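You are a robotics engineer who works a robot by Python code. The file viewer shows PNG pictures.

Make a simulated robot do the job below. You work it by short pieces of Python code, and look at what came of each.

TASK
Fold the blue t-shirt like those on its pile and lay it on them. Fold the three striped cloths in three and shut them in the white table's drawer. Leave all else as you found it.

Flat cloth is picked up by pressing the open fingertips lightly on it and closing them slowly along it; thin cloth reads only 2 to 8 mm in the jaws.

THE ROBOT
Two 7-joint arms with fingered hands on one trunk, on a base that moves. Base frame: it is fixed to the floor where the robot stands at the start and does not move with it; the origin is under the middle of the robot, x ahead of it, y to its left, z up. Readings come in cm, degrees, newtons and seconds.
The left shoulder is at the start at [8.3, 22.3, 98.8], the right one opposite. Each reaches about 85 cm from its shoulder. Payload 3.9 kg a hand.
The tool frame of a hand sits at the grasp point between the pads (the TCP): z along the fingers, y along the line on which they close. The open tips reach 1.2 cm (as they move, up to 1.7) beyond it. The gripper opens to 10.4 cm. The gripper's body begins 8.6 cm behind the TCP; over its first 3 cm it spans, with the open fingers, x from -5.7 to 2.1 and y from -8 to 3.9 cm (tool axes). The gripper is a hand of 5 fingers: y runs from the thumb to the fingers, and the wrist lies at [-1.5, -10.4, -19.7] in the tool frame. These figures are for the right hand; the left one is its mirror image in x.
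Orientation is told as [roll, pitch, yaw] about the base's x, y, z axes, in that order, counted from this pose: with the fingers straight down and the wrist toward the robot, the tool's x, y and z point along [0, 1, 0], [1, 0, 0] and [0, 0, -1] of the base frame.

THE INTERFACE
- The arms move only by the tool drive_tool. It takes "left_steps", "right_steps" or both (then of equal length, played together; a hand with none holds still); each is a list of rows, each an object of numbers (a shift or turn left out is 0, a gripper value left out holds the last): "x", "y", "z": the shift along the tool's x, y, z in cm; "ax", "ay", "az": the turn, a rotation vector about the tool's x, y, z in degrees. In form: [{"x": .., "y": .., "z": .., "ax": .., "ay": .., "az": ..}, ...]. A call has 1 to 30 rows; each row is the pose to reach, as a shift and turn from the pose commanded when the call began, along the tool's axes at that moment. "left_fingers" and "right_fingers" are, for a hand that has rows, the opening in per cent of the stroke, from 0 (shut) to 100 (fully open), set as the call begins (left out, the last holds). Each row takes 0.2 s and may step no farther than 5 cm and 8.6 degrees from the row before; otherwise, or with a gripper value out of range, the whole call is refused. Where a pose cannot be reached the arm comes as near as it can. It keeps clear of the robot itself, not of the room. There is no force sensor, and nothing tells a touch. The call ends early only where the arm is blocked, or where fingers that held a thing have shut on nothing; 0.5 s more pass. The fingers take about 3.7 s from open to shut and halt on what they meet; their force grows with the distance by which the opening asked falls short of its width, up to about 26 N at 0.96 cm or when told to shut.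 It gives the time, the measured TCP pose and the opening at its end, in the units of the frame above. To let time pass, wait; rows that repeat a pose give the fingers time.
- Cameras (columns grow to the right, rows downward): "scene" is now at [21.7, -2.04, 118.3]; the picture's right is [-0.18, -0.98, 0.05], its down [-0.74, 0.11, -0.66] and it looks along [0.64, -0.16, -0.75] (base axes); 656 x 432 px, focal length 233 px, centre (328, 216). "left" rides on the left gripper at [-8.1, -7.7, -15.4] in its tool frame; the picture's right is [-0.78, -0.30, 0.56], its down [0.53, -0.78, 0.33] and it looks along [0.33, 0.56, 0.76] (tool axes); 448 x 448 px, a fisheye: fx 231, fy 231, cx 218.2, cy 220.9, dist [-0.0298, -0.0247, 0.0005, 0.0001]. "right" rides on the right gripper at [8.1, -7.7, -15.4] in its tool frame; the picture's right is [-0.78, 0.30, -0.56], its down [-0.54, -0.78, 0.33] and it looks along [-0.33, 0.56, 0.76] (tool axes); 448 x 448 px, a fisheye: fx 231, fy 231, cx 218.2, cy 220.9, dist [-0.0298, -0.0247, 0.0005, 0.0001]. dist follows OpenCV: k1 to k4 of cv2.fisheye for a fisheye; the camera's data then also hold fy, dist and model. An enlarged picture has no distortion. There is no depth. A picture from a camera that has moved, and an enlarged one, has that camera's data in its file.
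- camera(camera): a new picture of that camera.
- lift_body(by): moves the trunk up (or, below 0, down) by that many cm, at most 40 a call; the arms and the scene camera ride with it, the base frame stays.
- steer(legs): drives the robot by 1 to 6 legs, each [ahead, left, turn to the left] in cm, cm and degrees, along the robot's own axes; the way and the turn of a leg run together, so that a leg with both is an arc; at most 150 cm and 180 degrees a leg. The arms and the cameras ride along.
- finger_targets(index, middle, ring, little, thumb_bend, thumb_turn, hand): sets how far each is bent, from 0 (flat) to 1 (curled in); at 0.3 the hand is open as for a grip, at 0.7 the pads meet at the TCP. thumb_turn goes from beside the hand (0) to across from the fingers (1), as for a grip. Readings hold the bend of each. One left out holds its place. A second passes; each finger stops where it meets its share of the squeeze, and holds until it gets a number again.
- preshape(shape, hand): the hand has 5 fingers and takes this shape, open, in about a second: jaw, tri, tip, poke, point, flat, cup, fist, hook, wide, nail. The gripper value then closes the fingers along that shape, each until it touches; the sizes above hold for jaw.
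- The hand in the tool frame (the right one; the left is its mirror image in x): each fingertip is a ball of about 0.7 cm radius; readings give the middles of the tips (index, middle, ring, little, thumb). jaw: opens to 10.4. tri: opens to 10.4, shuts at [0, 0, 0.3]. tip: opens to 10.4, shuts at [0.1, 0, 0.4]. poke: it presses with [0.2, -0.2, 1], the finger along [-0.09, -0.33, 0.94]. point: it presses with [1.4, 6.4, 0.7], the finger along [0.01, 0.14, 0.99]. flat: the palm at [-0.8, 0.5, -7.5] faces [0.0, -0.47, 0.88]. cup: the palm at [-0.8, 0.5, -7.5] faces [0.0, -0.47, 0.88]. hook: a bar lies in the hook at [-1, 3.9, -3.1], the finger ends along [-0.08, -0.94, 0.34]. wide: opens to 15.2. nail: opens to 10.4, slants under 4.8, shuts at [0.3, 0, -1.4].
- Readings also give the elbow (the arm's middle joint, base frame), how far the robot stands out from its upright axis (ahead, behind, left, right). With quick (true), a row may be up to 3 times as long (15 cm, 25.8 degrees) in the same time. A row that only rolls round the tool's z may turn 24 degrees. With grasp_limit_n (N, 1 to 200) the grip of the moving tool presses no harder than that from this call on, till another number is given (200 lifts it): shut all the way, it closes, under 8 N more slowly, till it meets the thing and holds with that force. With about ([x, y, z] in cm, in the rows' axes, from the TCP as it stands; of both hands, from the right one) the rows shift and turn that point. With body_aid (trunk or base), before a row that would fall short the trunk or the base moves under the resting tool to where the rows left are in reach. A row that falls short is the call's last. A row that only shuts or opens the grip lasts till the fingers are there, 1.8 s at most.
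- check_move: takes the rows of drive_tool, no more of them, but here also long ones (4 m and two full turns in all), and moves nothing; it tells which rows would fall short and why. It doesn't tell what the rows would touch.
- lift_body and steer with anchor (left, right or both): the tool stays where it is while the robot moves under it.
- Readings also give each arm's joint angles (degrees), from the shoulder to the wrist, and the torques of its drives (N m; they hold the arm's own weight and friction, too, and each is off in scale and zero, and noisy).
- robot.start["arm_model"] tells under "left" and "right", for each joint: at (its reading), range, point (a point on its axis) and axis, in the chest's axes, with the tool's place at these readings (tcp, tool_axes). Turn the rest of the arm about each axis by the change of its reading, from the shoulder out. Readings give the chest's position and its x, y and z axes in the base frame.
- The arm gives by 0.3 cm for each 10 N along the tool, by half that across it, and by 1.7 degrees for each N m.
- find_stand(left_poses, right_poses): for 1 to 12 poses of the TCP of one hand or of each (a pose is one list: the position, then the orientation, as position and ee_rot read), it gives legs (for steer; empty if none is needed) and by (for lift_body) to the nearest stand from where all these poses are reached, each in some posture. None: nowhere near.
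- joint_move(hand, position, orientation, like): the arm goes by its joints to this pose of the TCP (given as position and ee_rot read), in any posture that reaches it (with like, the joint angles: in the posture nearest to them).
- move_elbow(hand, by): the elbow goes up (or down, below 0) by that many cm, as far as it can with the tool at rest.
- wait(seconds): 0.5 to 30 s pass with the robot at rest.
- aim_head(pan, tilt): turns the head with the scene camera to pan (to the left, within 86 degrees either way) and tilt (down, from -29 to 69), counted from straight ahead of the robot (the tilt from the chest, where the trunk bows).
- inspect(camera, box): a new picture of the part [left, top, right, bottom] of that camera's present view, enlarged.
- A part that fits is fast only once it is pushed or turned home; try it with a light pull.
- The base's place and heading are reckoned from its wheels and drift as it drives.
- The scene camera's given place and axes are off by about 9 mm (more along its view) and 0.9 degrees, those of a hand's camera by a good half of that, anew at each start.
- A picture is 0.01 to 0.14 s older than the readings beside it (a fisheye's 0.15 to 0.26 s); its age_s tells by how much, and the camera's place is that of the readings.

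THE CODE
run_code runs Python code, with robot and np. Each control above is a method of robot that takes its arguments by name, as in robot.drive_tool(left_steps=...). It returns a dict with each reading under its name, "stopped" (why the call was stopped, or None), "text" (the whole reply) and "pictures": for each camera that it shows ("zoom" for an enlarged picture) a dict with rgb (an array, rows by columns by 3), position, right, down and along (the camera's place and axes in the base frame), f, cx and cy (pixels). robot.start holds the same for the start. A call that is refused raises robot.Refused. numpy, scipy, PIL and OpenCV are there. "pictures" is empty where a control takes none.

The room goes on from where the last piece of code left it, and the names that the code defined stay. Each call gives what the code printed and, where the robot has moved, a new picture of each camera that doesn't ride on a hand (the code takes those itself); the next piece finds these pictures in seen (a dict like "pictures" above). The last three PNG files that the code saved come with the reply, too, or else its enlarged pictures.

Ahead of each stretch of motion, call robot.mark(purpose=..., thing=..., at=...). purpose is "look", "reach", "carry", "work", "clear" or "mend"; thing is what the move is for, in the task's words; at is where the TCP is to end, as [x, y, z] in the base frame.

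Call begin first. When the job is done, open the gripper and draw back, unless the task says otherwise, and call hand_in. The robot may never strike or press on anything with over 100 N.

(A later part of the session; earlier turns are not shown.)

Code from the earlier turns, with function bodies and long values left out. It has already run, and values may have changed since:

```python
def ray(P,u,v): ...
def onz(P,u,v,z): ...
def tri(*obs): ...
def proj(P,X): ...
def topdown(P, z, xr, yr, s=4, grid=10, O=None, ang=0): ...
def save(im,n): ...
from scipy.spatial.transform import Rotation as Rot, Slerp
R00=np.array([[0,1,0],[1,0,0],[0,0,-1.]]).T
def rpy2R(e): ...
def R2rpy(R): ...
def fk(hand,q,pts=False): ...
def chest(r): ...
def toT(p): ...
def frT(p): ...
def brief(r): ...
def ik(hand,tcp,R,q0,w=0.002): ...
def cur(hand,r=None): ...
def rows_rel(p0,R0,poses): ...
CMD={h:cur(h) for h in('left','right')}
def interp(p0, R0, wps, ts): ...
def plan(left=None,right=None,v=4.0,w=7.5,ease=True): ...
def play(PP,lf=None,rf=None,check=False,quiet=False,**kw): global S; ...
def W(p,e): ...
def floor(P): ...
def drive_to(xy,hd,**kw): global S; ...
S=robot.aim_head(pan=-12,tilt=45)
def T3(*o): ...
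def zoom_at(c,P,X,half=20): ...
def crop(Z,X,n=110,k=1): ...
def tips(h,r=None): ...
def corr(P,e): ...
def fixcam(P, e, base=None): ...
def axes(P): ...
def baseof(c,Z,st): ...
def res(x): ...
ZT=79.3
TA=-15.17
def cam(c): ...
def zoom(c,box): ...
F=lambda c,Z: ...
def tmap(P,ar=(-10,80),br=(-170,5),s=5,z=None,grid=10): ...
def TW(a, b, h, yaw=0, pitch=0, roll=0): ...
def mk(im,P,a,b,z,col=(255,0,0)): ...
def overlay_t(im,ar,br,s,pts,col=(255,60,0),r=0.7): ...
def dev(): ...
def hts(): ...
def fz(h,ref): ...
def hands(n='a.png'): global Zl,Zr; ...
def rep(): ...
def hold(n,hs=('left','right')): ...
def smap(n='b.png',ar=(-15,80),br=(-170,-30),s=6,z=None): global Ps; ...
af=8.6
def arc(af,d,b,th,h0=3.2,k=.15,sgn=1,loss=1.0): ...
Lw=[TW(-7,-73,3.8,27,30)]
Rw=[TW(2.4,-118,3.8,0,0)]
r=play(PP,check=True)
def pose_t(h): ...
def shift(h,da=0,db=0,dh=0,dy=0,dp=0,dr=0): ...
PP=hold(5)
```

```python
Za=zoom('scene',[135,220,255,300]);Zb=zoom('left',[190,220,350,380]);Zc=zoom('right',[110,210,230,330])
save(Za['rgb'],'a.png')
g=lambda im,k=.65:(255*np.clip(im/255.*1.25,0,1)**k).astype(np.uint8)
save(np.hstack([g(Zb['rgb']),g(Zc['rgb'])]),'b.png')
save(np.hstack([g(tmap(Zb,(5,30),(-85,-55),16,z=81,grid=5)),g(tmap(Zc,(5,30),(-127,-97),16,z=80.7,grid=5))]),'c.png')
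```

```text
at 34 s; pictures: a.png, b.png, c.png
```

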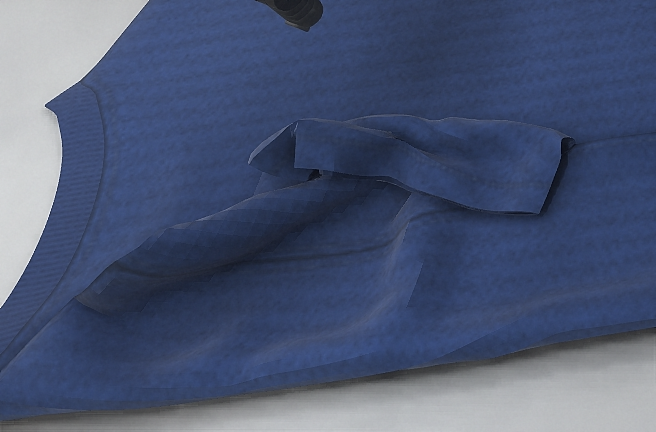

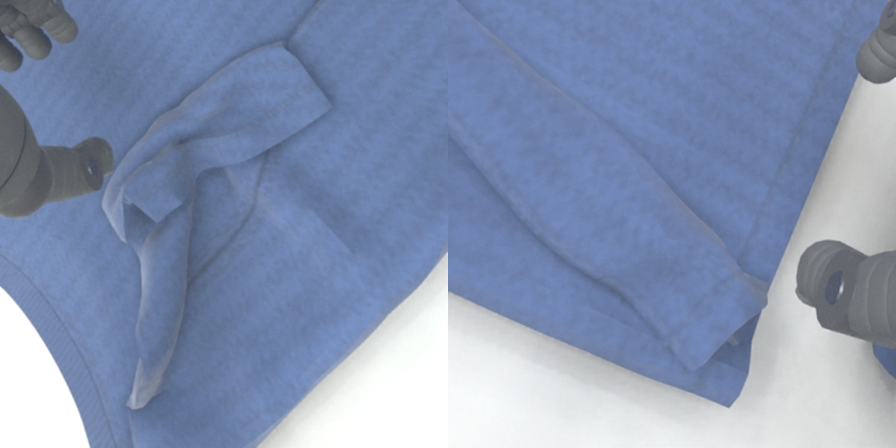

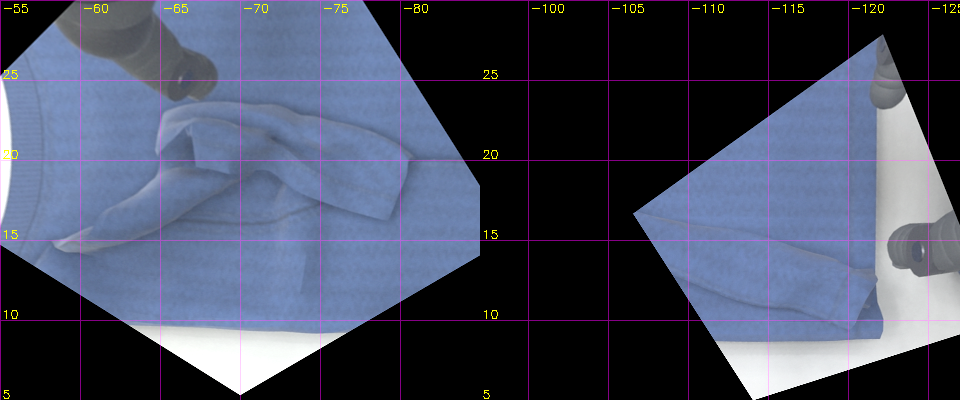

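```python
def Th(*o):
    x,e=tri(*o);t=toT(x);t[2]-=ZT;return t.round(1),e
print('cuff low corner',Th((Za,539,213),(Zb,331,104)))
print('pit',Th((Za,573,140),(Zb,287,44)))
print('tip corner',Th((Za,295,168),(Zb,158,221)))
print('tip2',Th((Za,296,122),(Zb,128,197)))
print('shoulder',Th((Za,78,298),(Zb,131,407)))
Zd=zoom('scene',[290,215,410,295])
save(g(Zd['rgb']),'a.png')
```

```text
cuff low corner (array([ 16.3, -79.2,   1.6]), [0.12, 0.12])
pit (array([ 19.8, -80.7,   2.4]), [0.01, 0.01])
tip corner (array([ 19.1, -68.3,   4.3]), [0.13, 0.13])
tip2 (array([ 20.9, -68.5,   5.7]), [0.1, 0.1])
shoulder (array([ 14.7, -58.9,   2.7]), [0.13, 0.13])
at 34 s; pictures: a.png
```

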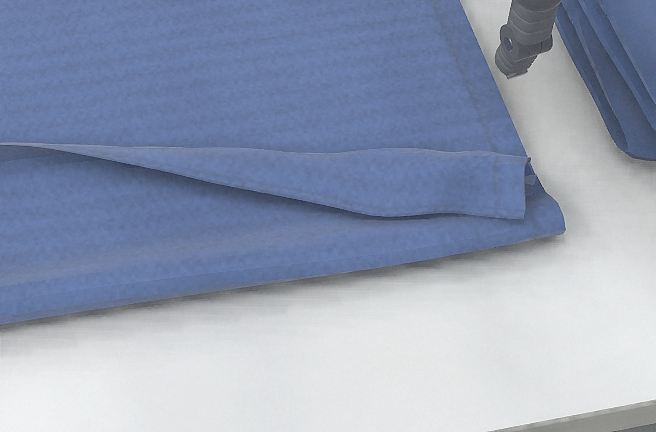

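```python
print('strip corner',Th((Zd,524,219),(Zc,250,372)))
print('ridge end',Th((Zd,525,157),(Zc,319,293)))
print('fold corner',Th((Zd,565,233),(Zc,283,407)))
print('strip kink',Th((Zd,440,215),(Zc,172,295)))
Ze=zoom('left',[200,260,280,340]);Zf=zoom('scene',[165,230,225,270]);Zg=zoom('right',[0,40,160,200])
save(g(Ze['rgb']),'a.png');save(g(Zf['rgb']),'b.png');save(g(Zg['rgb']),'c.png')
```

```text
strip corner (array([   9.4, -119.9,    2.1]), [0.13, 0.13])
ridge end (array([  12.6, -121. ,    2.7]), [0.08, 0.08])
fold corner (array([   8.9, -122.1,    1. ]), [0.11, 0.11])
strip kink (array([  10.7, -116.2,    1.7]), [0.32, 0.32])
at 34 s; pictures: a.png, b.png, c.png
```

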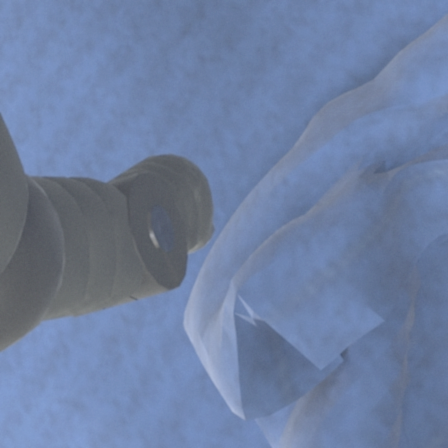

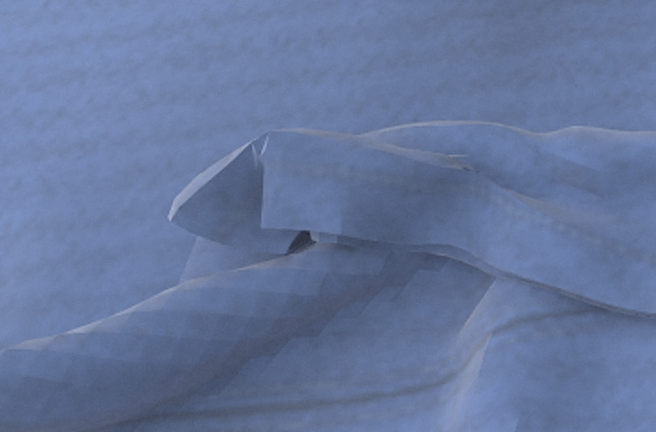

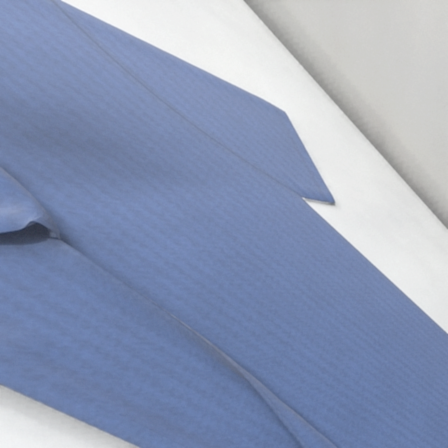

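```python
robot.mark(purpose='mend',thing='blue t-shirt',at=list(TW(23.5,-120,2.5)[0]))
PP=plan(left=[TW(20.4,-69.5,9,0),TW(20.4,-69.5,5.3,0)],right=[TW(16,-103,6),TW(16,-103,2.5)],v=2.5)
play(PP,quiet=True);rep()
play(plan(right=[TW(20,-111,2.5),TW(23.5,-120,2.5),TW(26,-121,6)],v=1.3),quiet=True)
hands();Z=zoom('scene',[115,160,410,320]);save(g(Z['rgb']),'b.png')
```

```text
{'left': 10.13, 'right': 8.49} {'left': array([ 0.59, -1.15,  4.83]), 'right': array([-1.97, -5.5 ,  5.99])} [ 6.1 -3.3  3.4] [-1.6 -1.9  4. ] 
  tips [1.16, 3.13, 0.45] [0.03, -3.21, 0.36] [-1.14, 3.03, 0.35] [0.02, -3.2, 0.37] open 4.59 4.65
at 39 s; pictures: scene, a.png, b.png
```

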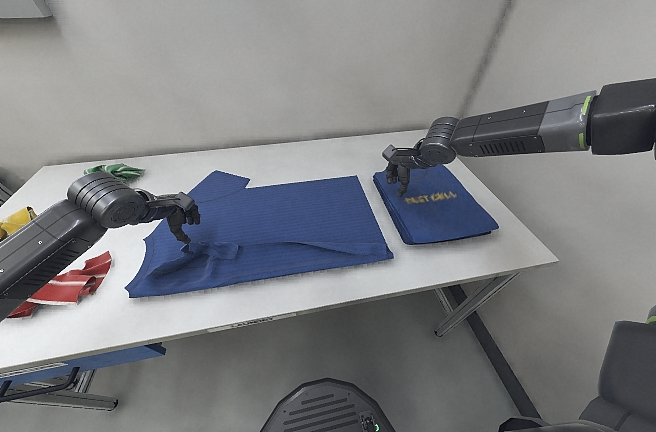

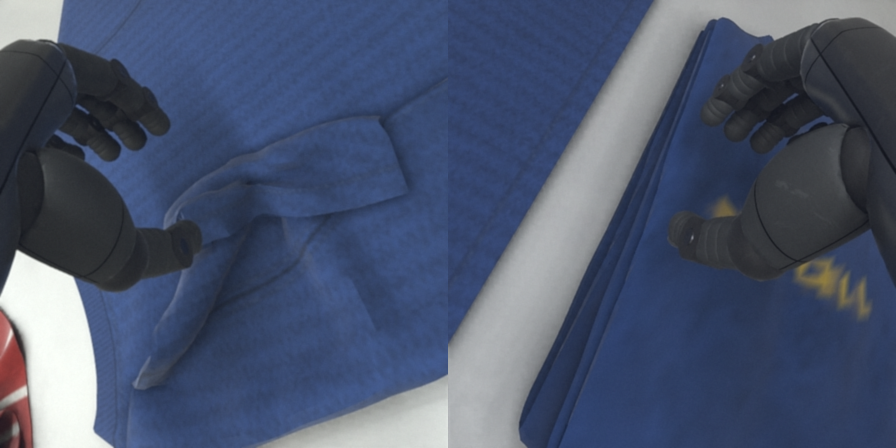

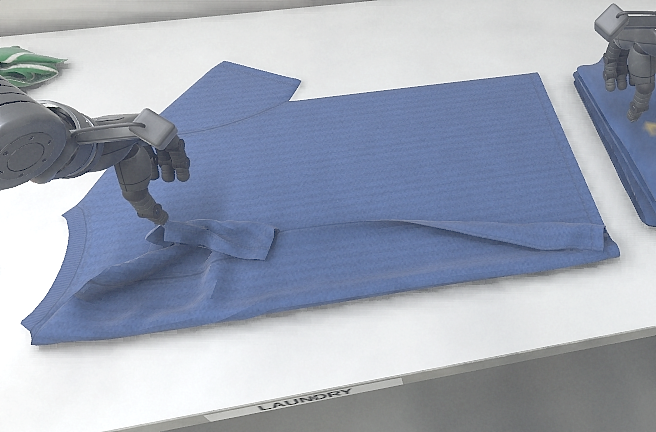

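```python
print(S['text'][:1500]);brief(S)
CMD.update({h:cur(h) for h in('left','right')})
_play=play
class Short(Exception): pass
def play(PP,lf=None,rf=None,check=False,quiet=True,tol=1.5,**kw):
    global S
    if check: return _play(PP,check=True)
    n=len(next(iter(PP.values())));idx=np.unique(np.linspace(0,n-1,min(n,30)).round().astype(int))
    r=robot.check_move(**{h+'_steps':rows_rel(*CMD[h],[x[i] for i in idx]) for h,x in PP.items()})
    if 'every row is in reach' not in r['text']: raise Short('NOT MOVED: '+r['text'].split('\nleft fingertips')[0].split('\nright fingertips')[0])
    for k in range(0,n,30):
        _play({h:x[k:k+30] for h,x in PP.items()},lf=lf if k==0 else None,rf=rf if k==0 else None,quiet=True,**kw)
        bad=[h for h in PP if np.linalg.norm(np.array(S[h+'_position'])-PP[h][k:k+30][-1][0])>tol]
        if bad or S['stopped']:
            CMD.update({h:cur(h) for h in PP});brief(S);raise Short('ended short '+str(bad)+S['text'][:400])
    if not quiet: brief(S)
    return S
print(np.round(pose_t('left'),1),np.round(pose_t('right'),1))
r=play(plan(right=[TW(16,-103,6),TW(16,-103,2.5)]),check=True)
```

```text
clock: 39.5
left_position: [72.08, -67.15, 89.41]
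left_ee_rot: [0.3, 1.4, -21.2]
left_opening: 4.59
left_shape: jaw
left_bend: [0.52, 0.52, 0.52, 0.52, 0.52, 1.0]
left_fingertips: [[-0.69, 2.98, 0.43], [1.16, 3.13, 0.45], [2.65, 3.08, 0.0], [4.35, 3.27, -1.27], [0.03, -3.21, 0.36]]
left_joint angles: [60.4, 51.2, -56.8, 103.0, 49.6, -72.4, 39.3]
left_joint torques: [15.71, 2.08, 9.31, 0.68, -0.42, 0.18, -0.05]
left_elbow: [46.2, -37.6, 104.6]
right_position: [61.58, -122.69, 91.02]
right_ee_rot: [-0.1, 1.6, -15.1]
right_opening: 4.65
right_shape: jaw
right_bend: [0.52, 0.52, 0.52, 0.52, 0.52, 1.0]
right_fingertips: [[0.61, 3.04, 0.44], [-1.14, 3.03, 0.35], [-2.61, 3.15, 0.0], [-4.17, 3.24, -1.21], [0.02, -3.2, 0.37]]
right_joint angles: [-57.3, 135.6, 35.3, 90.9, 80.2, -31.7, 54.5]
right_joint torques: [14.73, 4.28, 6.12, -2.38, -0.23, 0.34, -0.07]
right_elbow: [25.5, -126.4, 126.0]
right joints allow a turn about the tool's z of: [50.0, -10.0]
trunk travel left (down, up): [-27.1, 12.0]
robot x, y, heading: [13.56, -77.27, -14.8]
stands out: [65.0, 38.0, 55.0, 52.0]
chest position: [12.13, -76.96, 115.63]
chest axes: [[0.965, -0.2565, -0.055], [0.2569, 0.9664, 0.0001], [0.0532, -0.0143, 0.9985]]
head pan, tilt: [-11.9, 45.0]
t 39.5 stopped None base [13.56, -77.27, -14.8] chest [12.13, -76.96, 115.63] bow 3.2 travel [-27.1, 12.0] out [65.0, 38.0, 55.0, 52.0]
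  left [72.08, -67.15, 89.41] [0.3, 1.4, -21.2] open 4.59 q [60.4, 51.2, -56.8, 103.0, 49.6, -72.4, 39.3] elbow [46.2, -37.6, 104.6]
  right [61.58, -122.69, 91.02] [-0.1, 1.6, -15.1] open 4.65 q [-57.3, 135.6, 35.3, 90.9, 80.2, -31.7, 54.5] elbow [25.5, -126.4, 126.0]
[ 21.3 -70.5  10.1  -6.    1.4   0.3] [  25.7 -126.9   11.7    0.1    1.6   -0.1]
right hand would fall short: row 6, 7, 8, 9 (row 6: joint 1, 2 at its end (1 is at the shoulder); short by 2.6 cm and 0.0 degrees; another posture of the arm reaches the last pose; with body_aid the robot looks for a place from which the rows are in reach)
at 39 s; pictures: scene
```

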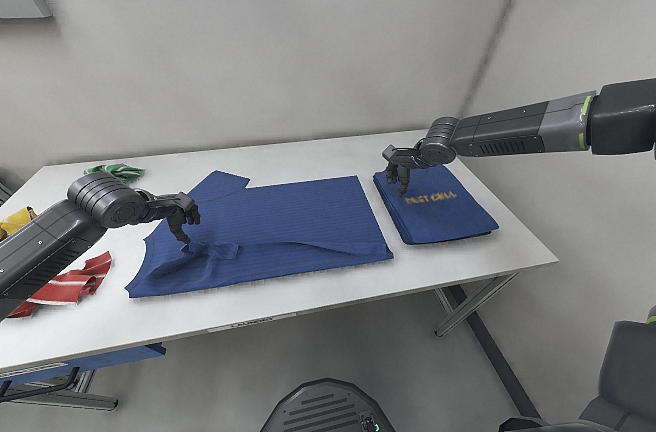

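```python
def ikw(h,pose,q0,r=None):
    cp,cR=chest(r or S);q,e=ik(h,cR.T@(pose[0]-cp),cR.T@pose[1],np.array(q0,float));t,R,P=fk(h,q,True)
    return q.round(0),round(e,2),(cp+cR@P[3]).round(0)
tg=TW(17,-110,14)
import itertools
for s5,s7,s3 in itertools.product((1,-1),(1,-1),(1,-1)):
    print(ikw('right',tg,[55,55,-55*s3,115,50*s5,-75,50*s7]))
```

```text
(array([ 64.,  40., -59., 115.,  41., -92.,  61.]), np.float64(0.0), array([  28., -124.,  104.]))
(array([  45.,   23.,  -32.,  115.,   23., -106.,   39.]), np.float64(0.0), array([  28., -116.,   94.]))
(array([  45.,   23.,  -32.,  115.,   23., -106.,   39.]), np.float64(0.0), array([  28., -116.,   94.]))
(array([  35.,   -3.,  -10.,  115.,   -4., -110.,    8.]), np.float64(0.0), array([  29., -102.,   89.]))
(array([  48.,   28.,  -37.,  115.,   28., -103.,   45.]), np.float64(0.0), array([  28., -119.,   96.]))
(array([  36.,    1.,  -13.,  115.,    0., -111.,   13.]), np.float64(0.0), array([  29., -105.,   89.]))
(array([  34.,  -10.,   -5.,  115.,  -11., -110.,    0.]), np.float64(0.0), array([ 29., -99.,  89.]))
(array([  34.,  -23.,    5.,  115.,  -23., -105.,  -14.]), np.float64(0.0), array([ 30., -92.,  91.]))
at 39 s; pictures: none, as the robot has not moved
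```

```python
q0=np.array(S['right_joint angles']);q1=np.array([64,40,-59,115,41,-92,61.]);cp,cR=chest(S)
low=[]
for f in np.linspace(0,1,9):
    t,R,P=fk('right',q0+(q1-q0)*f,True);low.append(toT(cp+cR@t));print(low[-1].round(0),toT(cp+cR@P[3]).round(0))
def jmove(h,pose,like=None):
    global S
    kw={} if like is None else dict(like=[float(a) for a in like])
    S=robot.joint_move(hand=h,position=[float(a) for a in pose[0]],orientation=[float(a) for a in R2rpy(pose[1])],**kw)
    CMD[h]=pose if np.linalg.norm(np.array(S[h+'_position'])-pose[0])<.6 else cur(h);brief(S)
if min(p[2] for p in low)>ZT+8:
    robot.mark(purpose='mend',thing='blue t-shirt',at=list(tg[0]))
    jmove('right',tg,q1)
```

```text
[  26. -127.   91.] [  -8. -140.  126.]
[  22. -141.   95.] [ -15. -145.  127.]
[  15. -149.   95.] [ -22. -148.  125.]
[  10. -152.   92.] [ -27. -150.  120.]
[   8. -149.   87.] [ -28. -151.  114.]
[  10. -141.   84.] [ -26. -149.  108.]
[  13. -131.   84.] [ -21. -147.  103.]
[  16. -120.   87.] [ -14. -143.  102.]
[  17. -110.   93.] [  -7. -137.  104.]
at 39 s; pictures: none, as the robot has not moved
```

```python
st=TW(24,-122,19);tg=TW(17,-110,20)
q0=ikw('right',st,S['right_joint angles'])[0];q1=ikw('right',tg,[64,45,-59,115,45,-85,61.])[0];print(q0,q1)
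low=[toT(cp+cR@fk('right',q0+(q1-q0)*f)[0]) for f in np.linspace(0,1,9)];print(np.round(low,0))
if min(p[2] for p in low)>ZT+10:
    robot.mark(purpose='mend',thing='blue t-shirt',at=list(tg[0]))
    play(plan(right=[st]));jmove('right',tg,q1)
```

```text
[-48. 138.  38.  99.  82. -39.  60.] [ 73.  39. -59. 115.  49. -97.  61.]
[[  24. -121.   98.]
 [  21. -135.  102.]
 [  16. -145.  102.]
 [  12. -148.   98.]
 [  10. -145.   94.]
 [  12. -138.   91.]
 [  14. -129.   91.]
 [  16. -119.   94.]
 [  17. -110.   99.]]
t 46.2 stopped None base [13.56, -77.27, -14.8] chest [12.11, -76.88, 115.73] bow 3.1 travel [-27.1, 12.0] out [61.0, 38.0, 55.0, 49.0]
  left [72.17, -67.08, 89.43] [0.3, 1.4, -21.2] open 4.59 q [60.4, 51.1, -56.9, 102.7, 49.6, -72.3, 39.1] elbow [46.2, -37.6, 104.7]
  right [57.61, -104.09, 99.36] [-0.1, 0.1, -15.1] open 4.65 q [72.1, 38.6, -57.0, 115.1, 47.7, -98.2, 60.3] elbow [29.6, -124.5, 107.1]
at 46 s; pictures: scene
```

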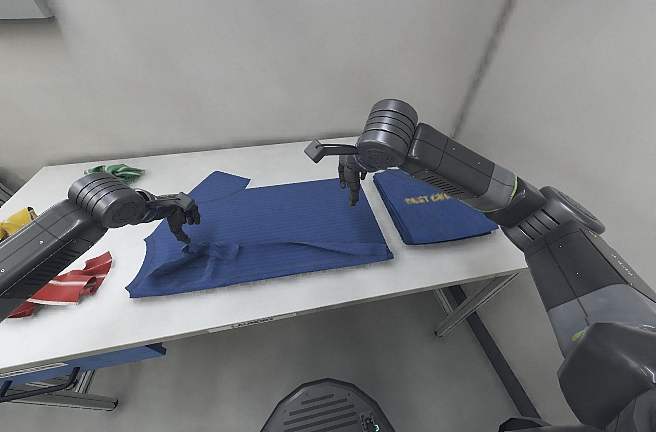

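```python
robot.mark(purpose='mend',thing='blue t-shirt',at=list(TW(23.5,-120,2.5)[0]))
play(plan(left=[TW(20.4,-69.5,8,0),TW(20.4,-69.5,5.3,0)],right=[TW(16,-103,6),TW(16,-103,2.5)],v=[3.5,2]));rep()
play(plan(right=[TW(20,-111,2.5),TW(23.5,-120,2.5),TW(27,-120,7)],v=[1.3,1.3,2.5]),quiet=False)
hands();Z=zoom('scene',[115,160,410,320]);save(g(Z['rgb']),'b.png')
```

```text
{'left': 5.34, 'right': 2.49} {'left': array([-0.01,  0.04,  0.04]), 'right': array([ 0.03,  0.04, -0.01])} [3.4 0.2 4.8] [-8.8  2.1  9.4] 
  tips [1.16, 3.13, 0.45] [0.03, -3.21, 0.36] [-1.14, 3.03, 0.35] [0.02, -3.2, 0.37] open 4.59 4.65
t 52.8 stopped None base [13.56, -77.27, -14.8] chest [12.13, -76.92, 115.71] bow 3.1 travel [-27.1, 12.0] out [66.0, 38.0, 55.0, 52.0]
  left [71.48, -65.94, 84.66] [-0.1, -0.1, -15.4] open 4.59 q [53.5, 52.3, -57.6, 104.1, 40.9, -68.3, 47.8] elbow [44.5, -36.7, 102.8]
  right [64.68, -116.36, 86.28] [0.0, 0.2, -15.1] open 4.65 q [64.2, 44.2, -63.7, 89.3, 45.0, -66.8, 44.0] elbow [25.9, -126.0, 104.4]
at 53 s; pictures: scene, a.png, b.png
```

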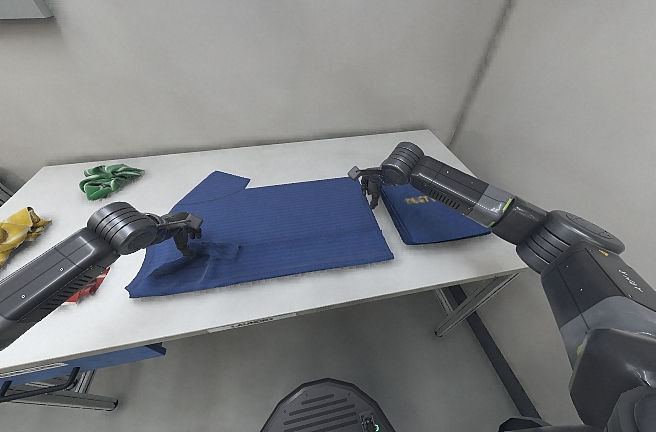

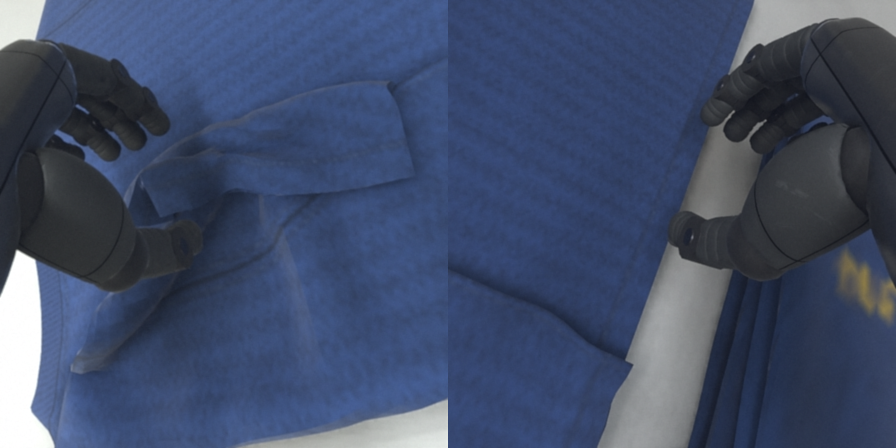

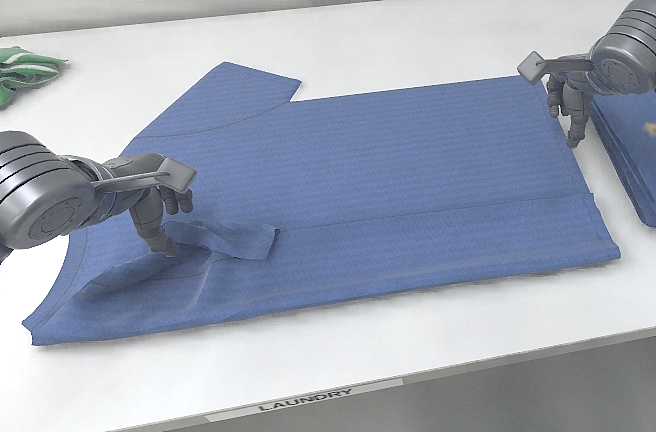

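```python
robot.mark(purpose='mend',thing='blue t-shirt',at=list(TW(38,-68,7)[0]))
play(plan(left=[TW(22,-70.5,2.9),TW(30,-70,2.6),TW(37,-69,2.5,-8),TW(38,-69,8,-10)],v=[1.3,1.3,1.3,2.5]),quiet=False)
hands();Z=zoom('scene',[115,160,410,320]);save(g(Z['rgb']),'b.png')
```

```text
t 57.4 stopped None base [13.56, -77.27, -14.8] chest [12.21, -76.99, 115.68] bow 3.2 travel [-27.1, 12.0] out [78.0, 38.0, 43.0, 52.0]
  left [88.62, -69.94, 87.31] [-0.2, 0.2, -25.1] open 4.59 q [72.4, 27.0, -56.5, 48.0, 57.8, -57.4, 5.0] elbow [52.4, -50.7, 106.0]
  right [64.67, -116.43, 86.31] [0.1, 0.1, -15.2] open 4.65 q [64.2, 44.4, -63.7, 89.7, 44.9, -66.8, 44.1] elbow [25.8, -126.1, 104.4]
at 57 s; pictures: scene, a.png, b.png
```

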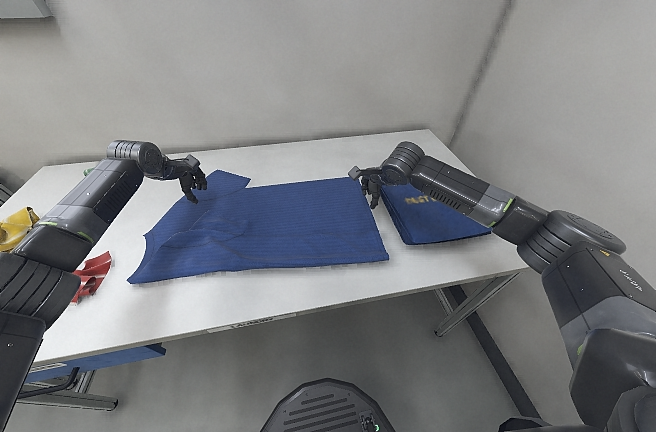

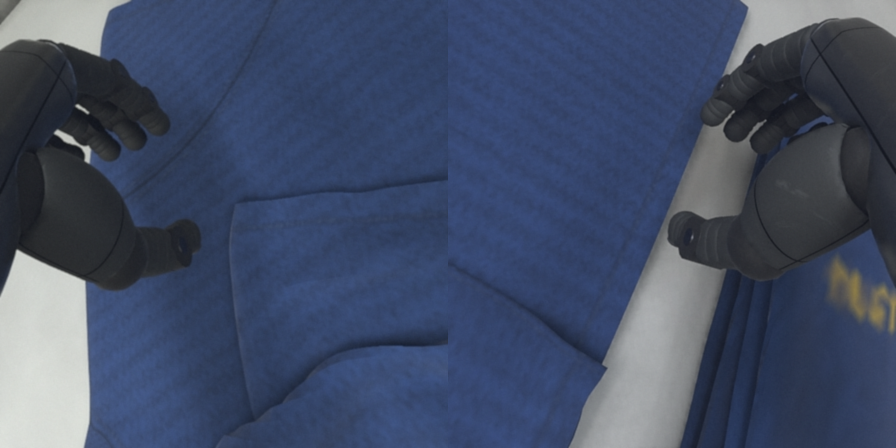

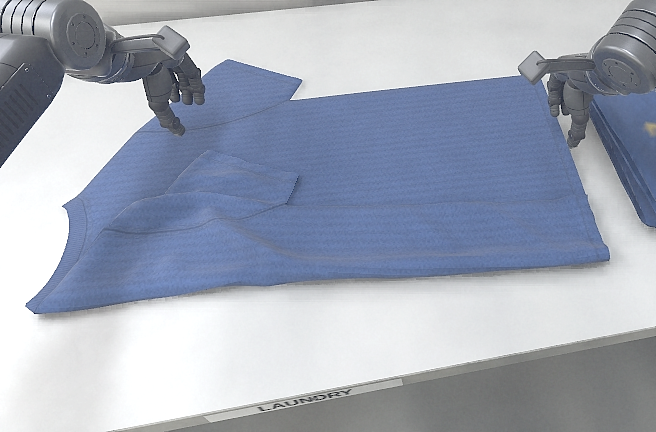

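```python
Z=zoom('scene',[110,150,420,310]);save(g(tmap(Z,(0,65),(-130,-40),10,z=80.1,grid=5)),'a.png')
L=cam('left');R=cam('right');save(g(np.hstack([L['rgb'],R['rgb']])),'b.png')
Za=zoom('scene',[115,190,275,295]);save(g(Za['rgb']),'c.png')
```

```text
at 57 s; pictures: a.png, b.png, c.png
```

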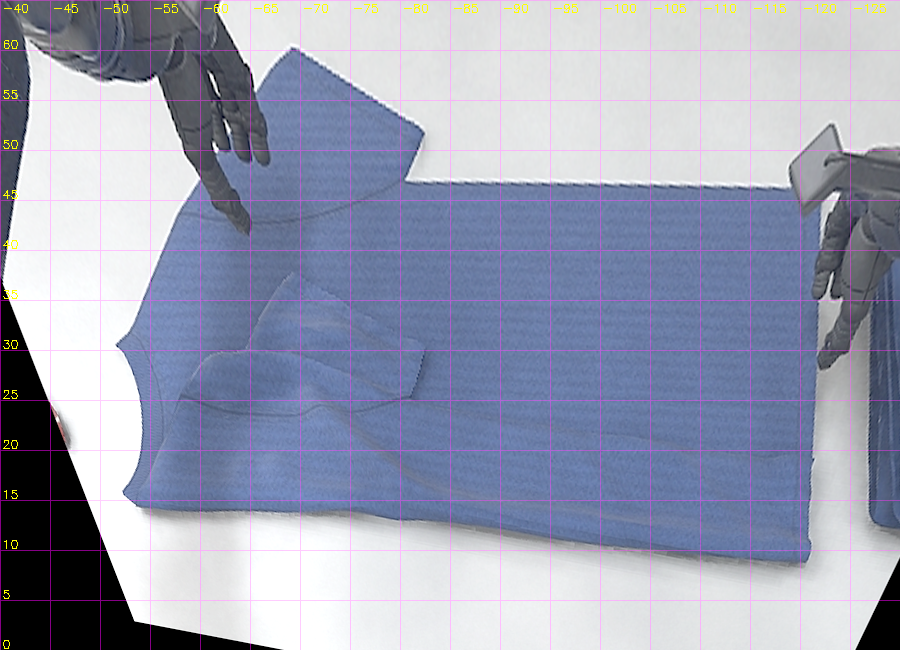

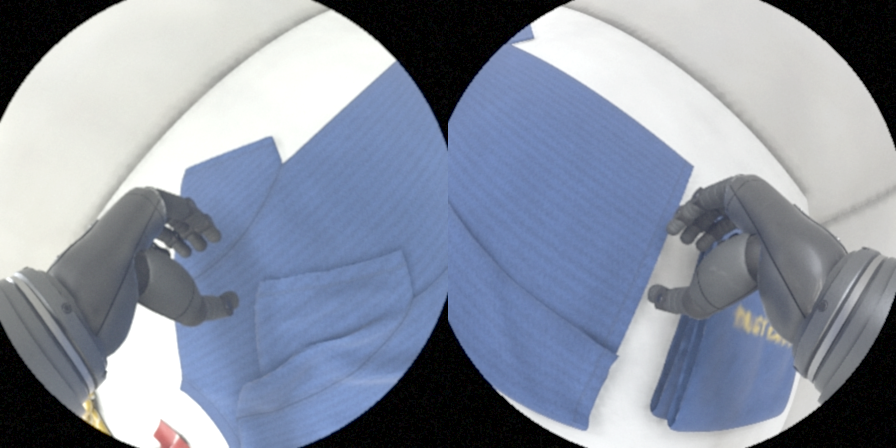

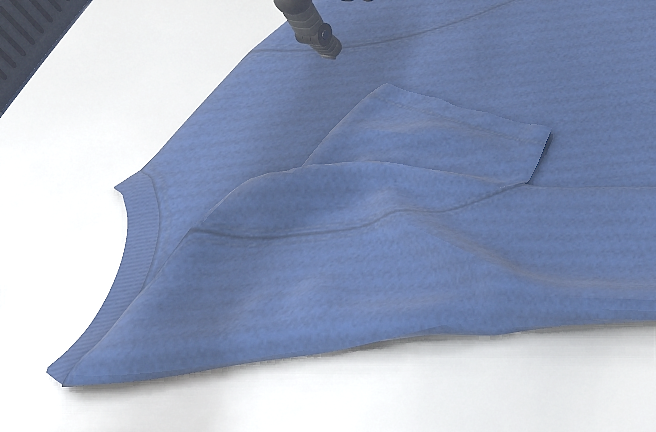

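```python
robot.mark(purpose='mend',thing='blue t-shirt',at=list(TW(11,-65,2.2)[0]))
play(plan(left=[TW(20.5,-65,7,-85),TW(20,-65,3.2,-88)],v=[3.5,2]),lf=90)
d0=dev()['left'][2];ref=S
play(plan(left=[TW(19.7,-65,2.1,-88)],v=.6));rep()
play(plan(left=[TW(15.5,-65,2.1,-88)],v=.9));rep()
Z=zoom('scene',[110,150,420,310]);save(g(tmap(Z,(0,65),(-130,-40),10,z=80.1,grid=5)),'a.png')
L=cam('left');save(g(L['rgb']),'b.png')
```

```text
{'left': 2.22, 'right': 7.04} {'left': array([0.05, 0.07, 0.12]), 'right': array([ 0.  , -0.04,  0.04])} [ 1.1 -0.2 -4.8] [ 3.5  0.  -1.8] 
  tips [1.05, 5.28, 0.44] [-0.04, -5.12, 0.43] [-1.14, 3.03, 0.35] [0.02, -3.2, 0.37] open 9.64 4.65
{'left': 2.18, 'right': 7.02} {'left': array([0.01, 0.03, 0.08]), 'right': array([ 0.02, -0.03,  0.02])} [-1.6  2.4 -4.5] [ 1.6  0.6 -0.6] 
  tips [1.25, 5.26, 0.41] [0.07, -5.09, 0.34] [-1.14, 3.03, 0.35] [0.02, -3.2, 0.37] open 9.11 4.65
at 63 s; pictures: scene, a.png, b.png
```

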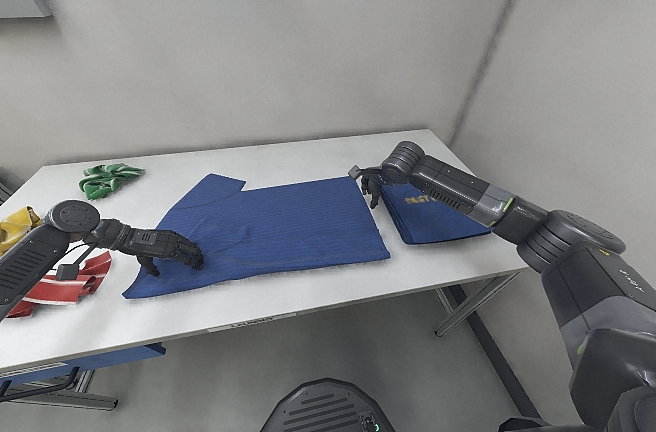

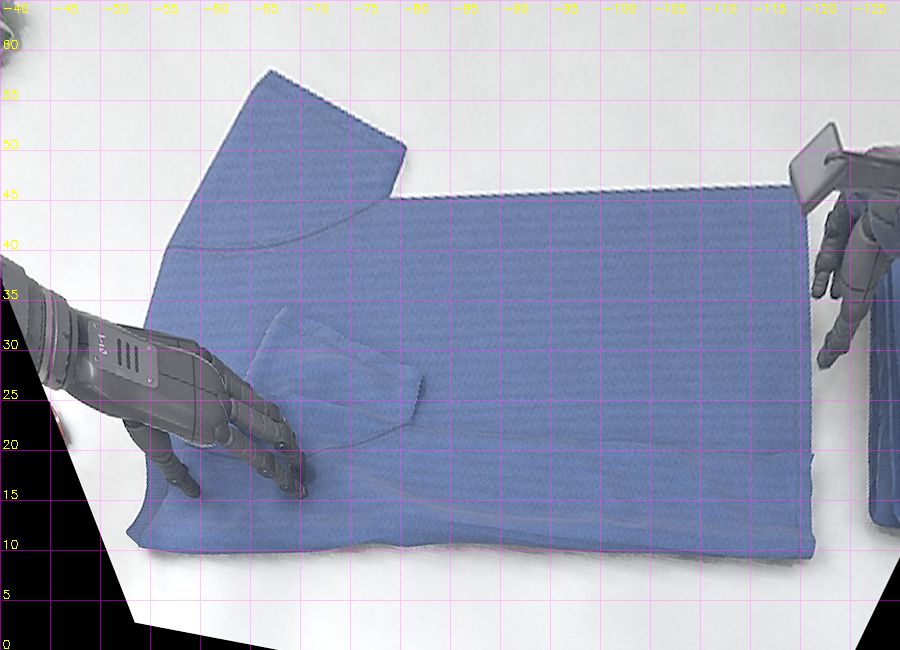

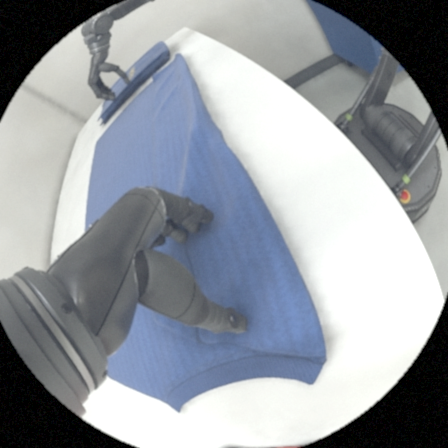

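```python
robot.mark(purpose='mend',thing='blue t-shirt',at=list(CMD['left'][0]))
keepL=CMD['left']
drive_to(frT([-18,-88]),TA,anchor='left')
print(S['text'][-300:]);print(toT(S['robot x, y, heading'][:2]),np.round(pose_t('left'),1),np.round(pose_t('right'),1))
Z=zoom('scene',[100,130,500,400]);save(g(tmap(Z,(-5,80),(-170,-40),7,z=80.1,grid=5)),'a.png')
L=cam('left');save(g(L['rgb']),'b.png')
```

```text
t 67.2 stopped None base [29.32, -73.78, -15.2] chest [28.03, -73.32, 115.57] bow 3.1 travel [-27.1, 12.1] out [66.0, 38.0, 60.0, 52.0]
  left [67.79, -60.13, 81.47] [0.0, -0.1, -102.8] open 9.04 q [35.2, 68.5, -49.3, 116.1, 96.8, -60.8, -55.3] elbow [53.5, -26.1, 104.7]
  right [80.36, -113.14, 86.33] [0.0, 0.1, -15.5] open 4.65 q [64.3, 44.3, -63.7, 89.4, 45.0, -66.9, 44.0] elbow [41.6, -122.5, 104.3]
.5, 104.3]
trunk travel left (down, up): [-27.1, 12.1]
robot x, y, heading: [29.32, -73.78, -15.2]
stands out: [66.0, 38.0, 60.0, 52.0]
chest position: [28.03, -73.32, 115.57]
chest axes: [[0.9634, -0.2625, -0.0548], [0.2629, 0.9648, -0.0001], [0.0529, -0.0143, 0.9985]]
head pan, tilt: [-11.9, 45.0]
[-18.24 -88.13] [ 15.3 -64.9   2.2 -87.6  -0.1   0. ] [  41.3 -112.8    7.    -0.3    0.1    0. ]
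at 67 s; pictures: scene, a.png, b.png
```

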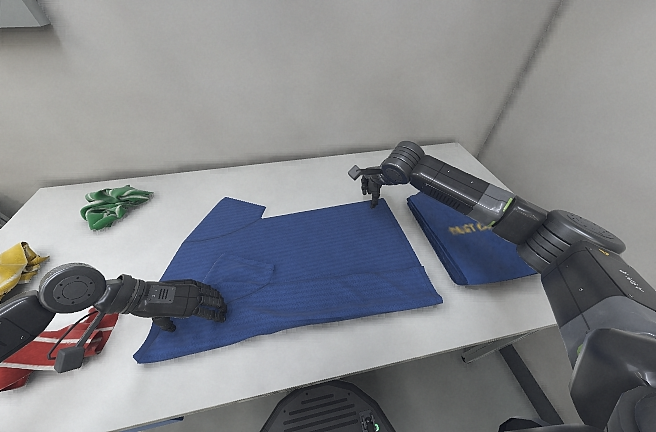

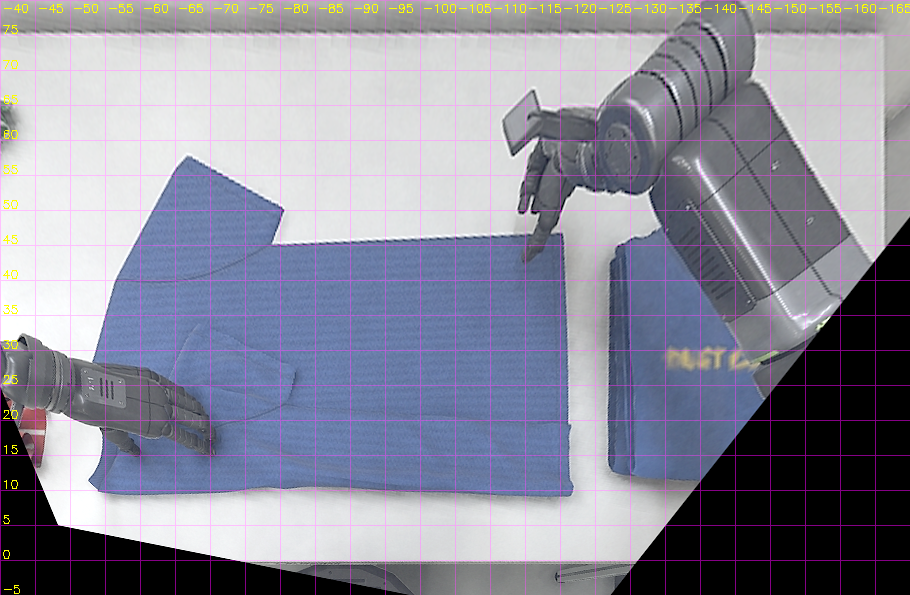

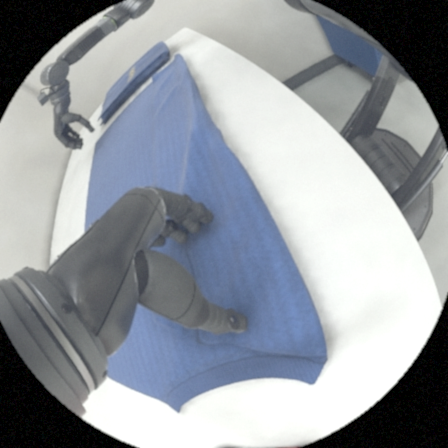

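```python
robot.mark(purpose='mend',thing='blue t-shirt',at=list(TW(38,-64,1.9)[0]))
play(plan(right=[TW(38,-66,6,65),TW(38,-64,3,70),TW(38,-64,1.5,70)],v=[4.2,2,.8]));rep()
play(plan(left=[TW(15.2,-64.9,2.05,-88),TW(11,-64.9,2.05,-88)],v=.9));rep()
Z=zoom('scene',[100,130,500,400]);save(g(tmap(Z,(-5,65),(-130,-40),9,z=80.1,grid=5)),'a.png')
L=cam('left');R=cam('right');save(g(np.hstack([L['rgb'],R['rgb']])),'b.png')
```

```text
Traceback (most recent call last):
  File "code42", line 3, in <module>
    play(plan(right=[TW(38,-66,6,65),TW(38,-64,3,70),TW(38,-64,1.5,70)],v=[4.2,2,.8]));rep()
    ~~~~^^^^^^^^^^^^^^^^^^^^^^^^^^^^^^^^^^^^^^^^^^^^^^^^^^^^^^^^^^^^^^^^^^^^^^^^^^^^^^
  File "code33", line 11, in play
    if 'every row is in reach' not in r['text']: raise Short('NOT MOVED: '+r['text'].split('\nleft fingertips')[0].split('\nright fingertips')[0])
                                                 ^^^^^^^^^^^^^^^^^^^^^^^^^^^^^^^^^^^^^^^^^^^^^^^^^^^^^^^^^^^^^^^^^^^^^^^^^^^^^^^^^^^^^^^^^^^^^^^^^
Short: NOT MOVED: right hand would fall short: row 13, 14, 15, 16 (row 13: joint 2 at its end (1 is at the shoulder); short by 1.1 cm and 1.0 degrees; the last pose is in reach with the trunk moved by -15.0 cm; with body_aid the robot looks for a place from which the rows are in reach)
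at 67 s; pictures: scene
```

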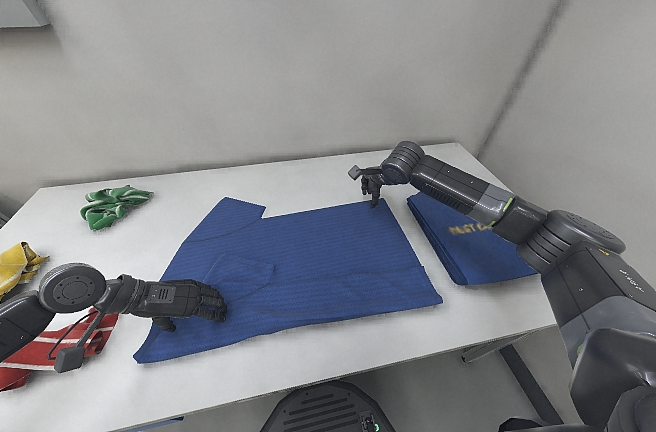

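```python
robot.mark(purpose='mend',thing='blue t-shirt',at=list(TW(37,-66,2)[0]))
play(plan(right=[TW(37,-68,7,52,-25),TW(37,-66,3.3,55,-25),TW(37,-66,1.65,55,-25)],v=[4.2,2,.8]),rf=0);rep()
play(plan(left=[TW(15.2,-64.9,2.05,-88),TW(11,-64.9,2.05,-88)],v=.9));rep()
Z=zoom('scene',[100,130,500,400]);save(g(tmap(Z,(-5,65),(-130,-40),9,z=80.1,grid=5)),'a.png')
L=cam('left');R=cam('right');save(g(np.hstack([L['rgb'],R['rgb']])),'b.png')
```

```text
{'left': 2.21, 'right': 1.9} {'left': array([0.  , 0.12, 0.04]), 'right': array([0.03, 0.14, 0.25])} [-3.3  5.9 -8.5] [ 17.4  17.7 -11.8] 
  tips [1.16, 5.2, 0.41] [0.06, -5.27, 0.29] [-0.98, 0.27, 0.42] [-0.2, -0.27, -0.06] open 9.14 0.0
{'left': 2.17, 'right': 1.9} {'left': array([0.06, 0.04, 0.12]), 'right': array([0.06, 0.14, 0.25])} [ -6.9   7.8 -11.2] [ 14.9  15.7 -10.4] 
  tips [1.16, 5.2, 0.41] [0.07, -5.2, 0.26] [-0.98, 0.27, 0.42] [-0.2, -0.23, 0.03] open 9.01 0.0
at 73 s; pictures: scene, a.png, b.png
```

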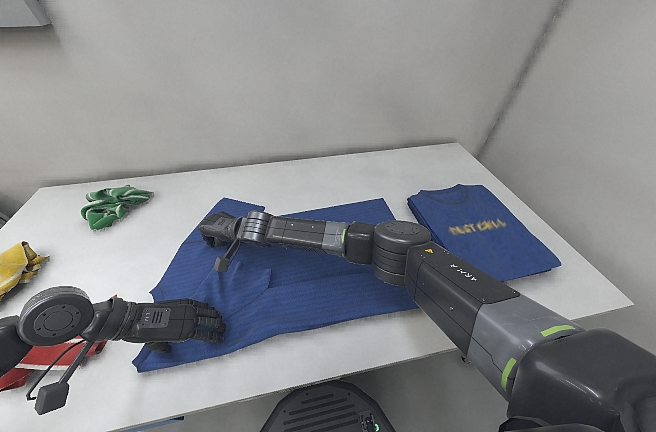

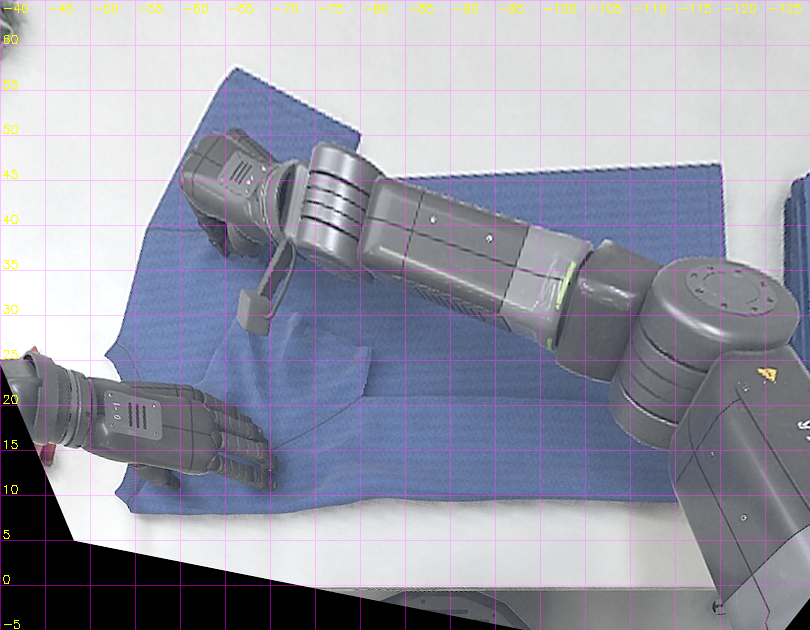

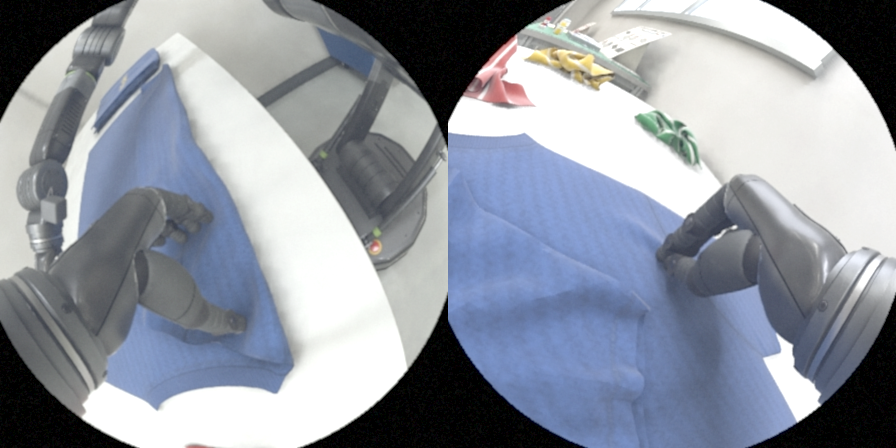

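```python
play(plan(left=[TW(5.5,-64.9,2.0,-88)],v=.9));rep()
Z=zoom('scene',[100,130,500,400]);save(g(tmap(Z,(-5,65),(-130,-40),9,z=80.1,grid=5)),'a.png')
L=cam('left');R=cam('right');save(g(np.hstack([L['rgb'],R['rgb']])),'b.png')
```

```text
{'left': 2.12, 'right': 1.9} {'left': array([0.04, 0.07, 0.12]), 'right': array([0.04, 0.16, 0.25])} [-10.5  11.5 -10.9] [14.2 14.3 -9. ] 
  tips [1.16, 5.16, 0.36] [-0.03, -5.17, 0.23] [-0.98, 0.27, 0.42] [-0.2, -0.23, 0.03] open 9.01 0.0
at 75 s; pictures: scene, a.png, b.png
```

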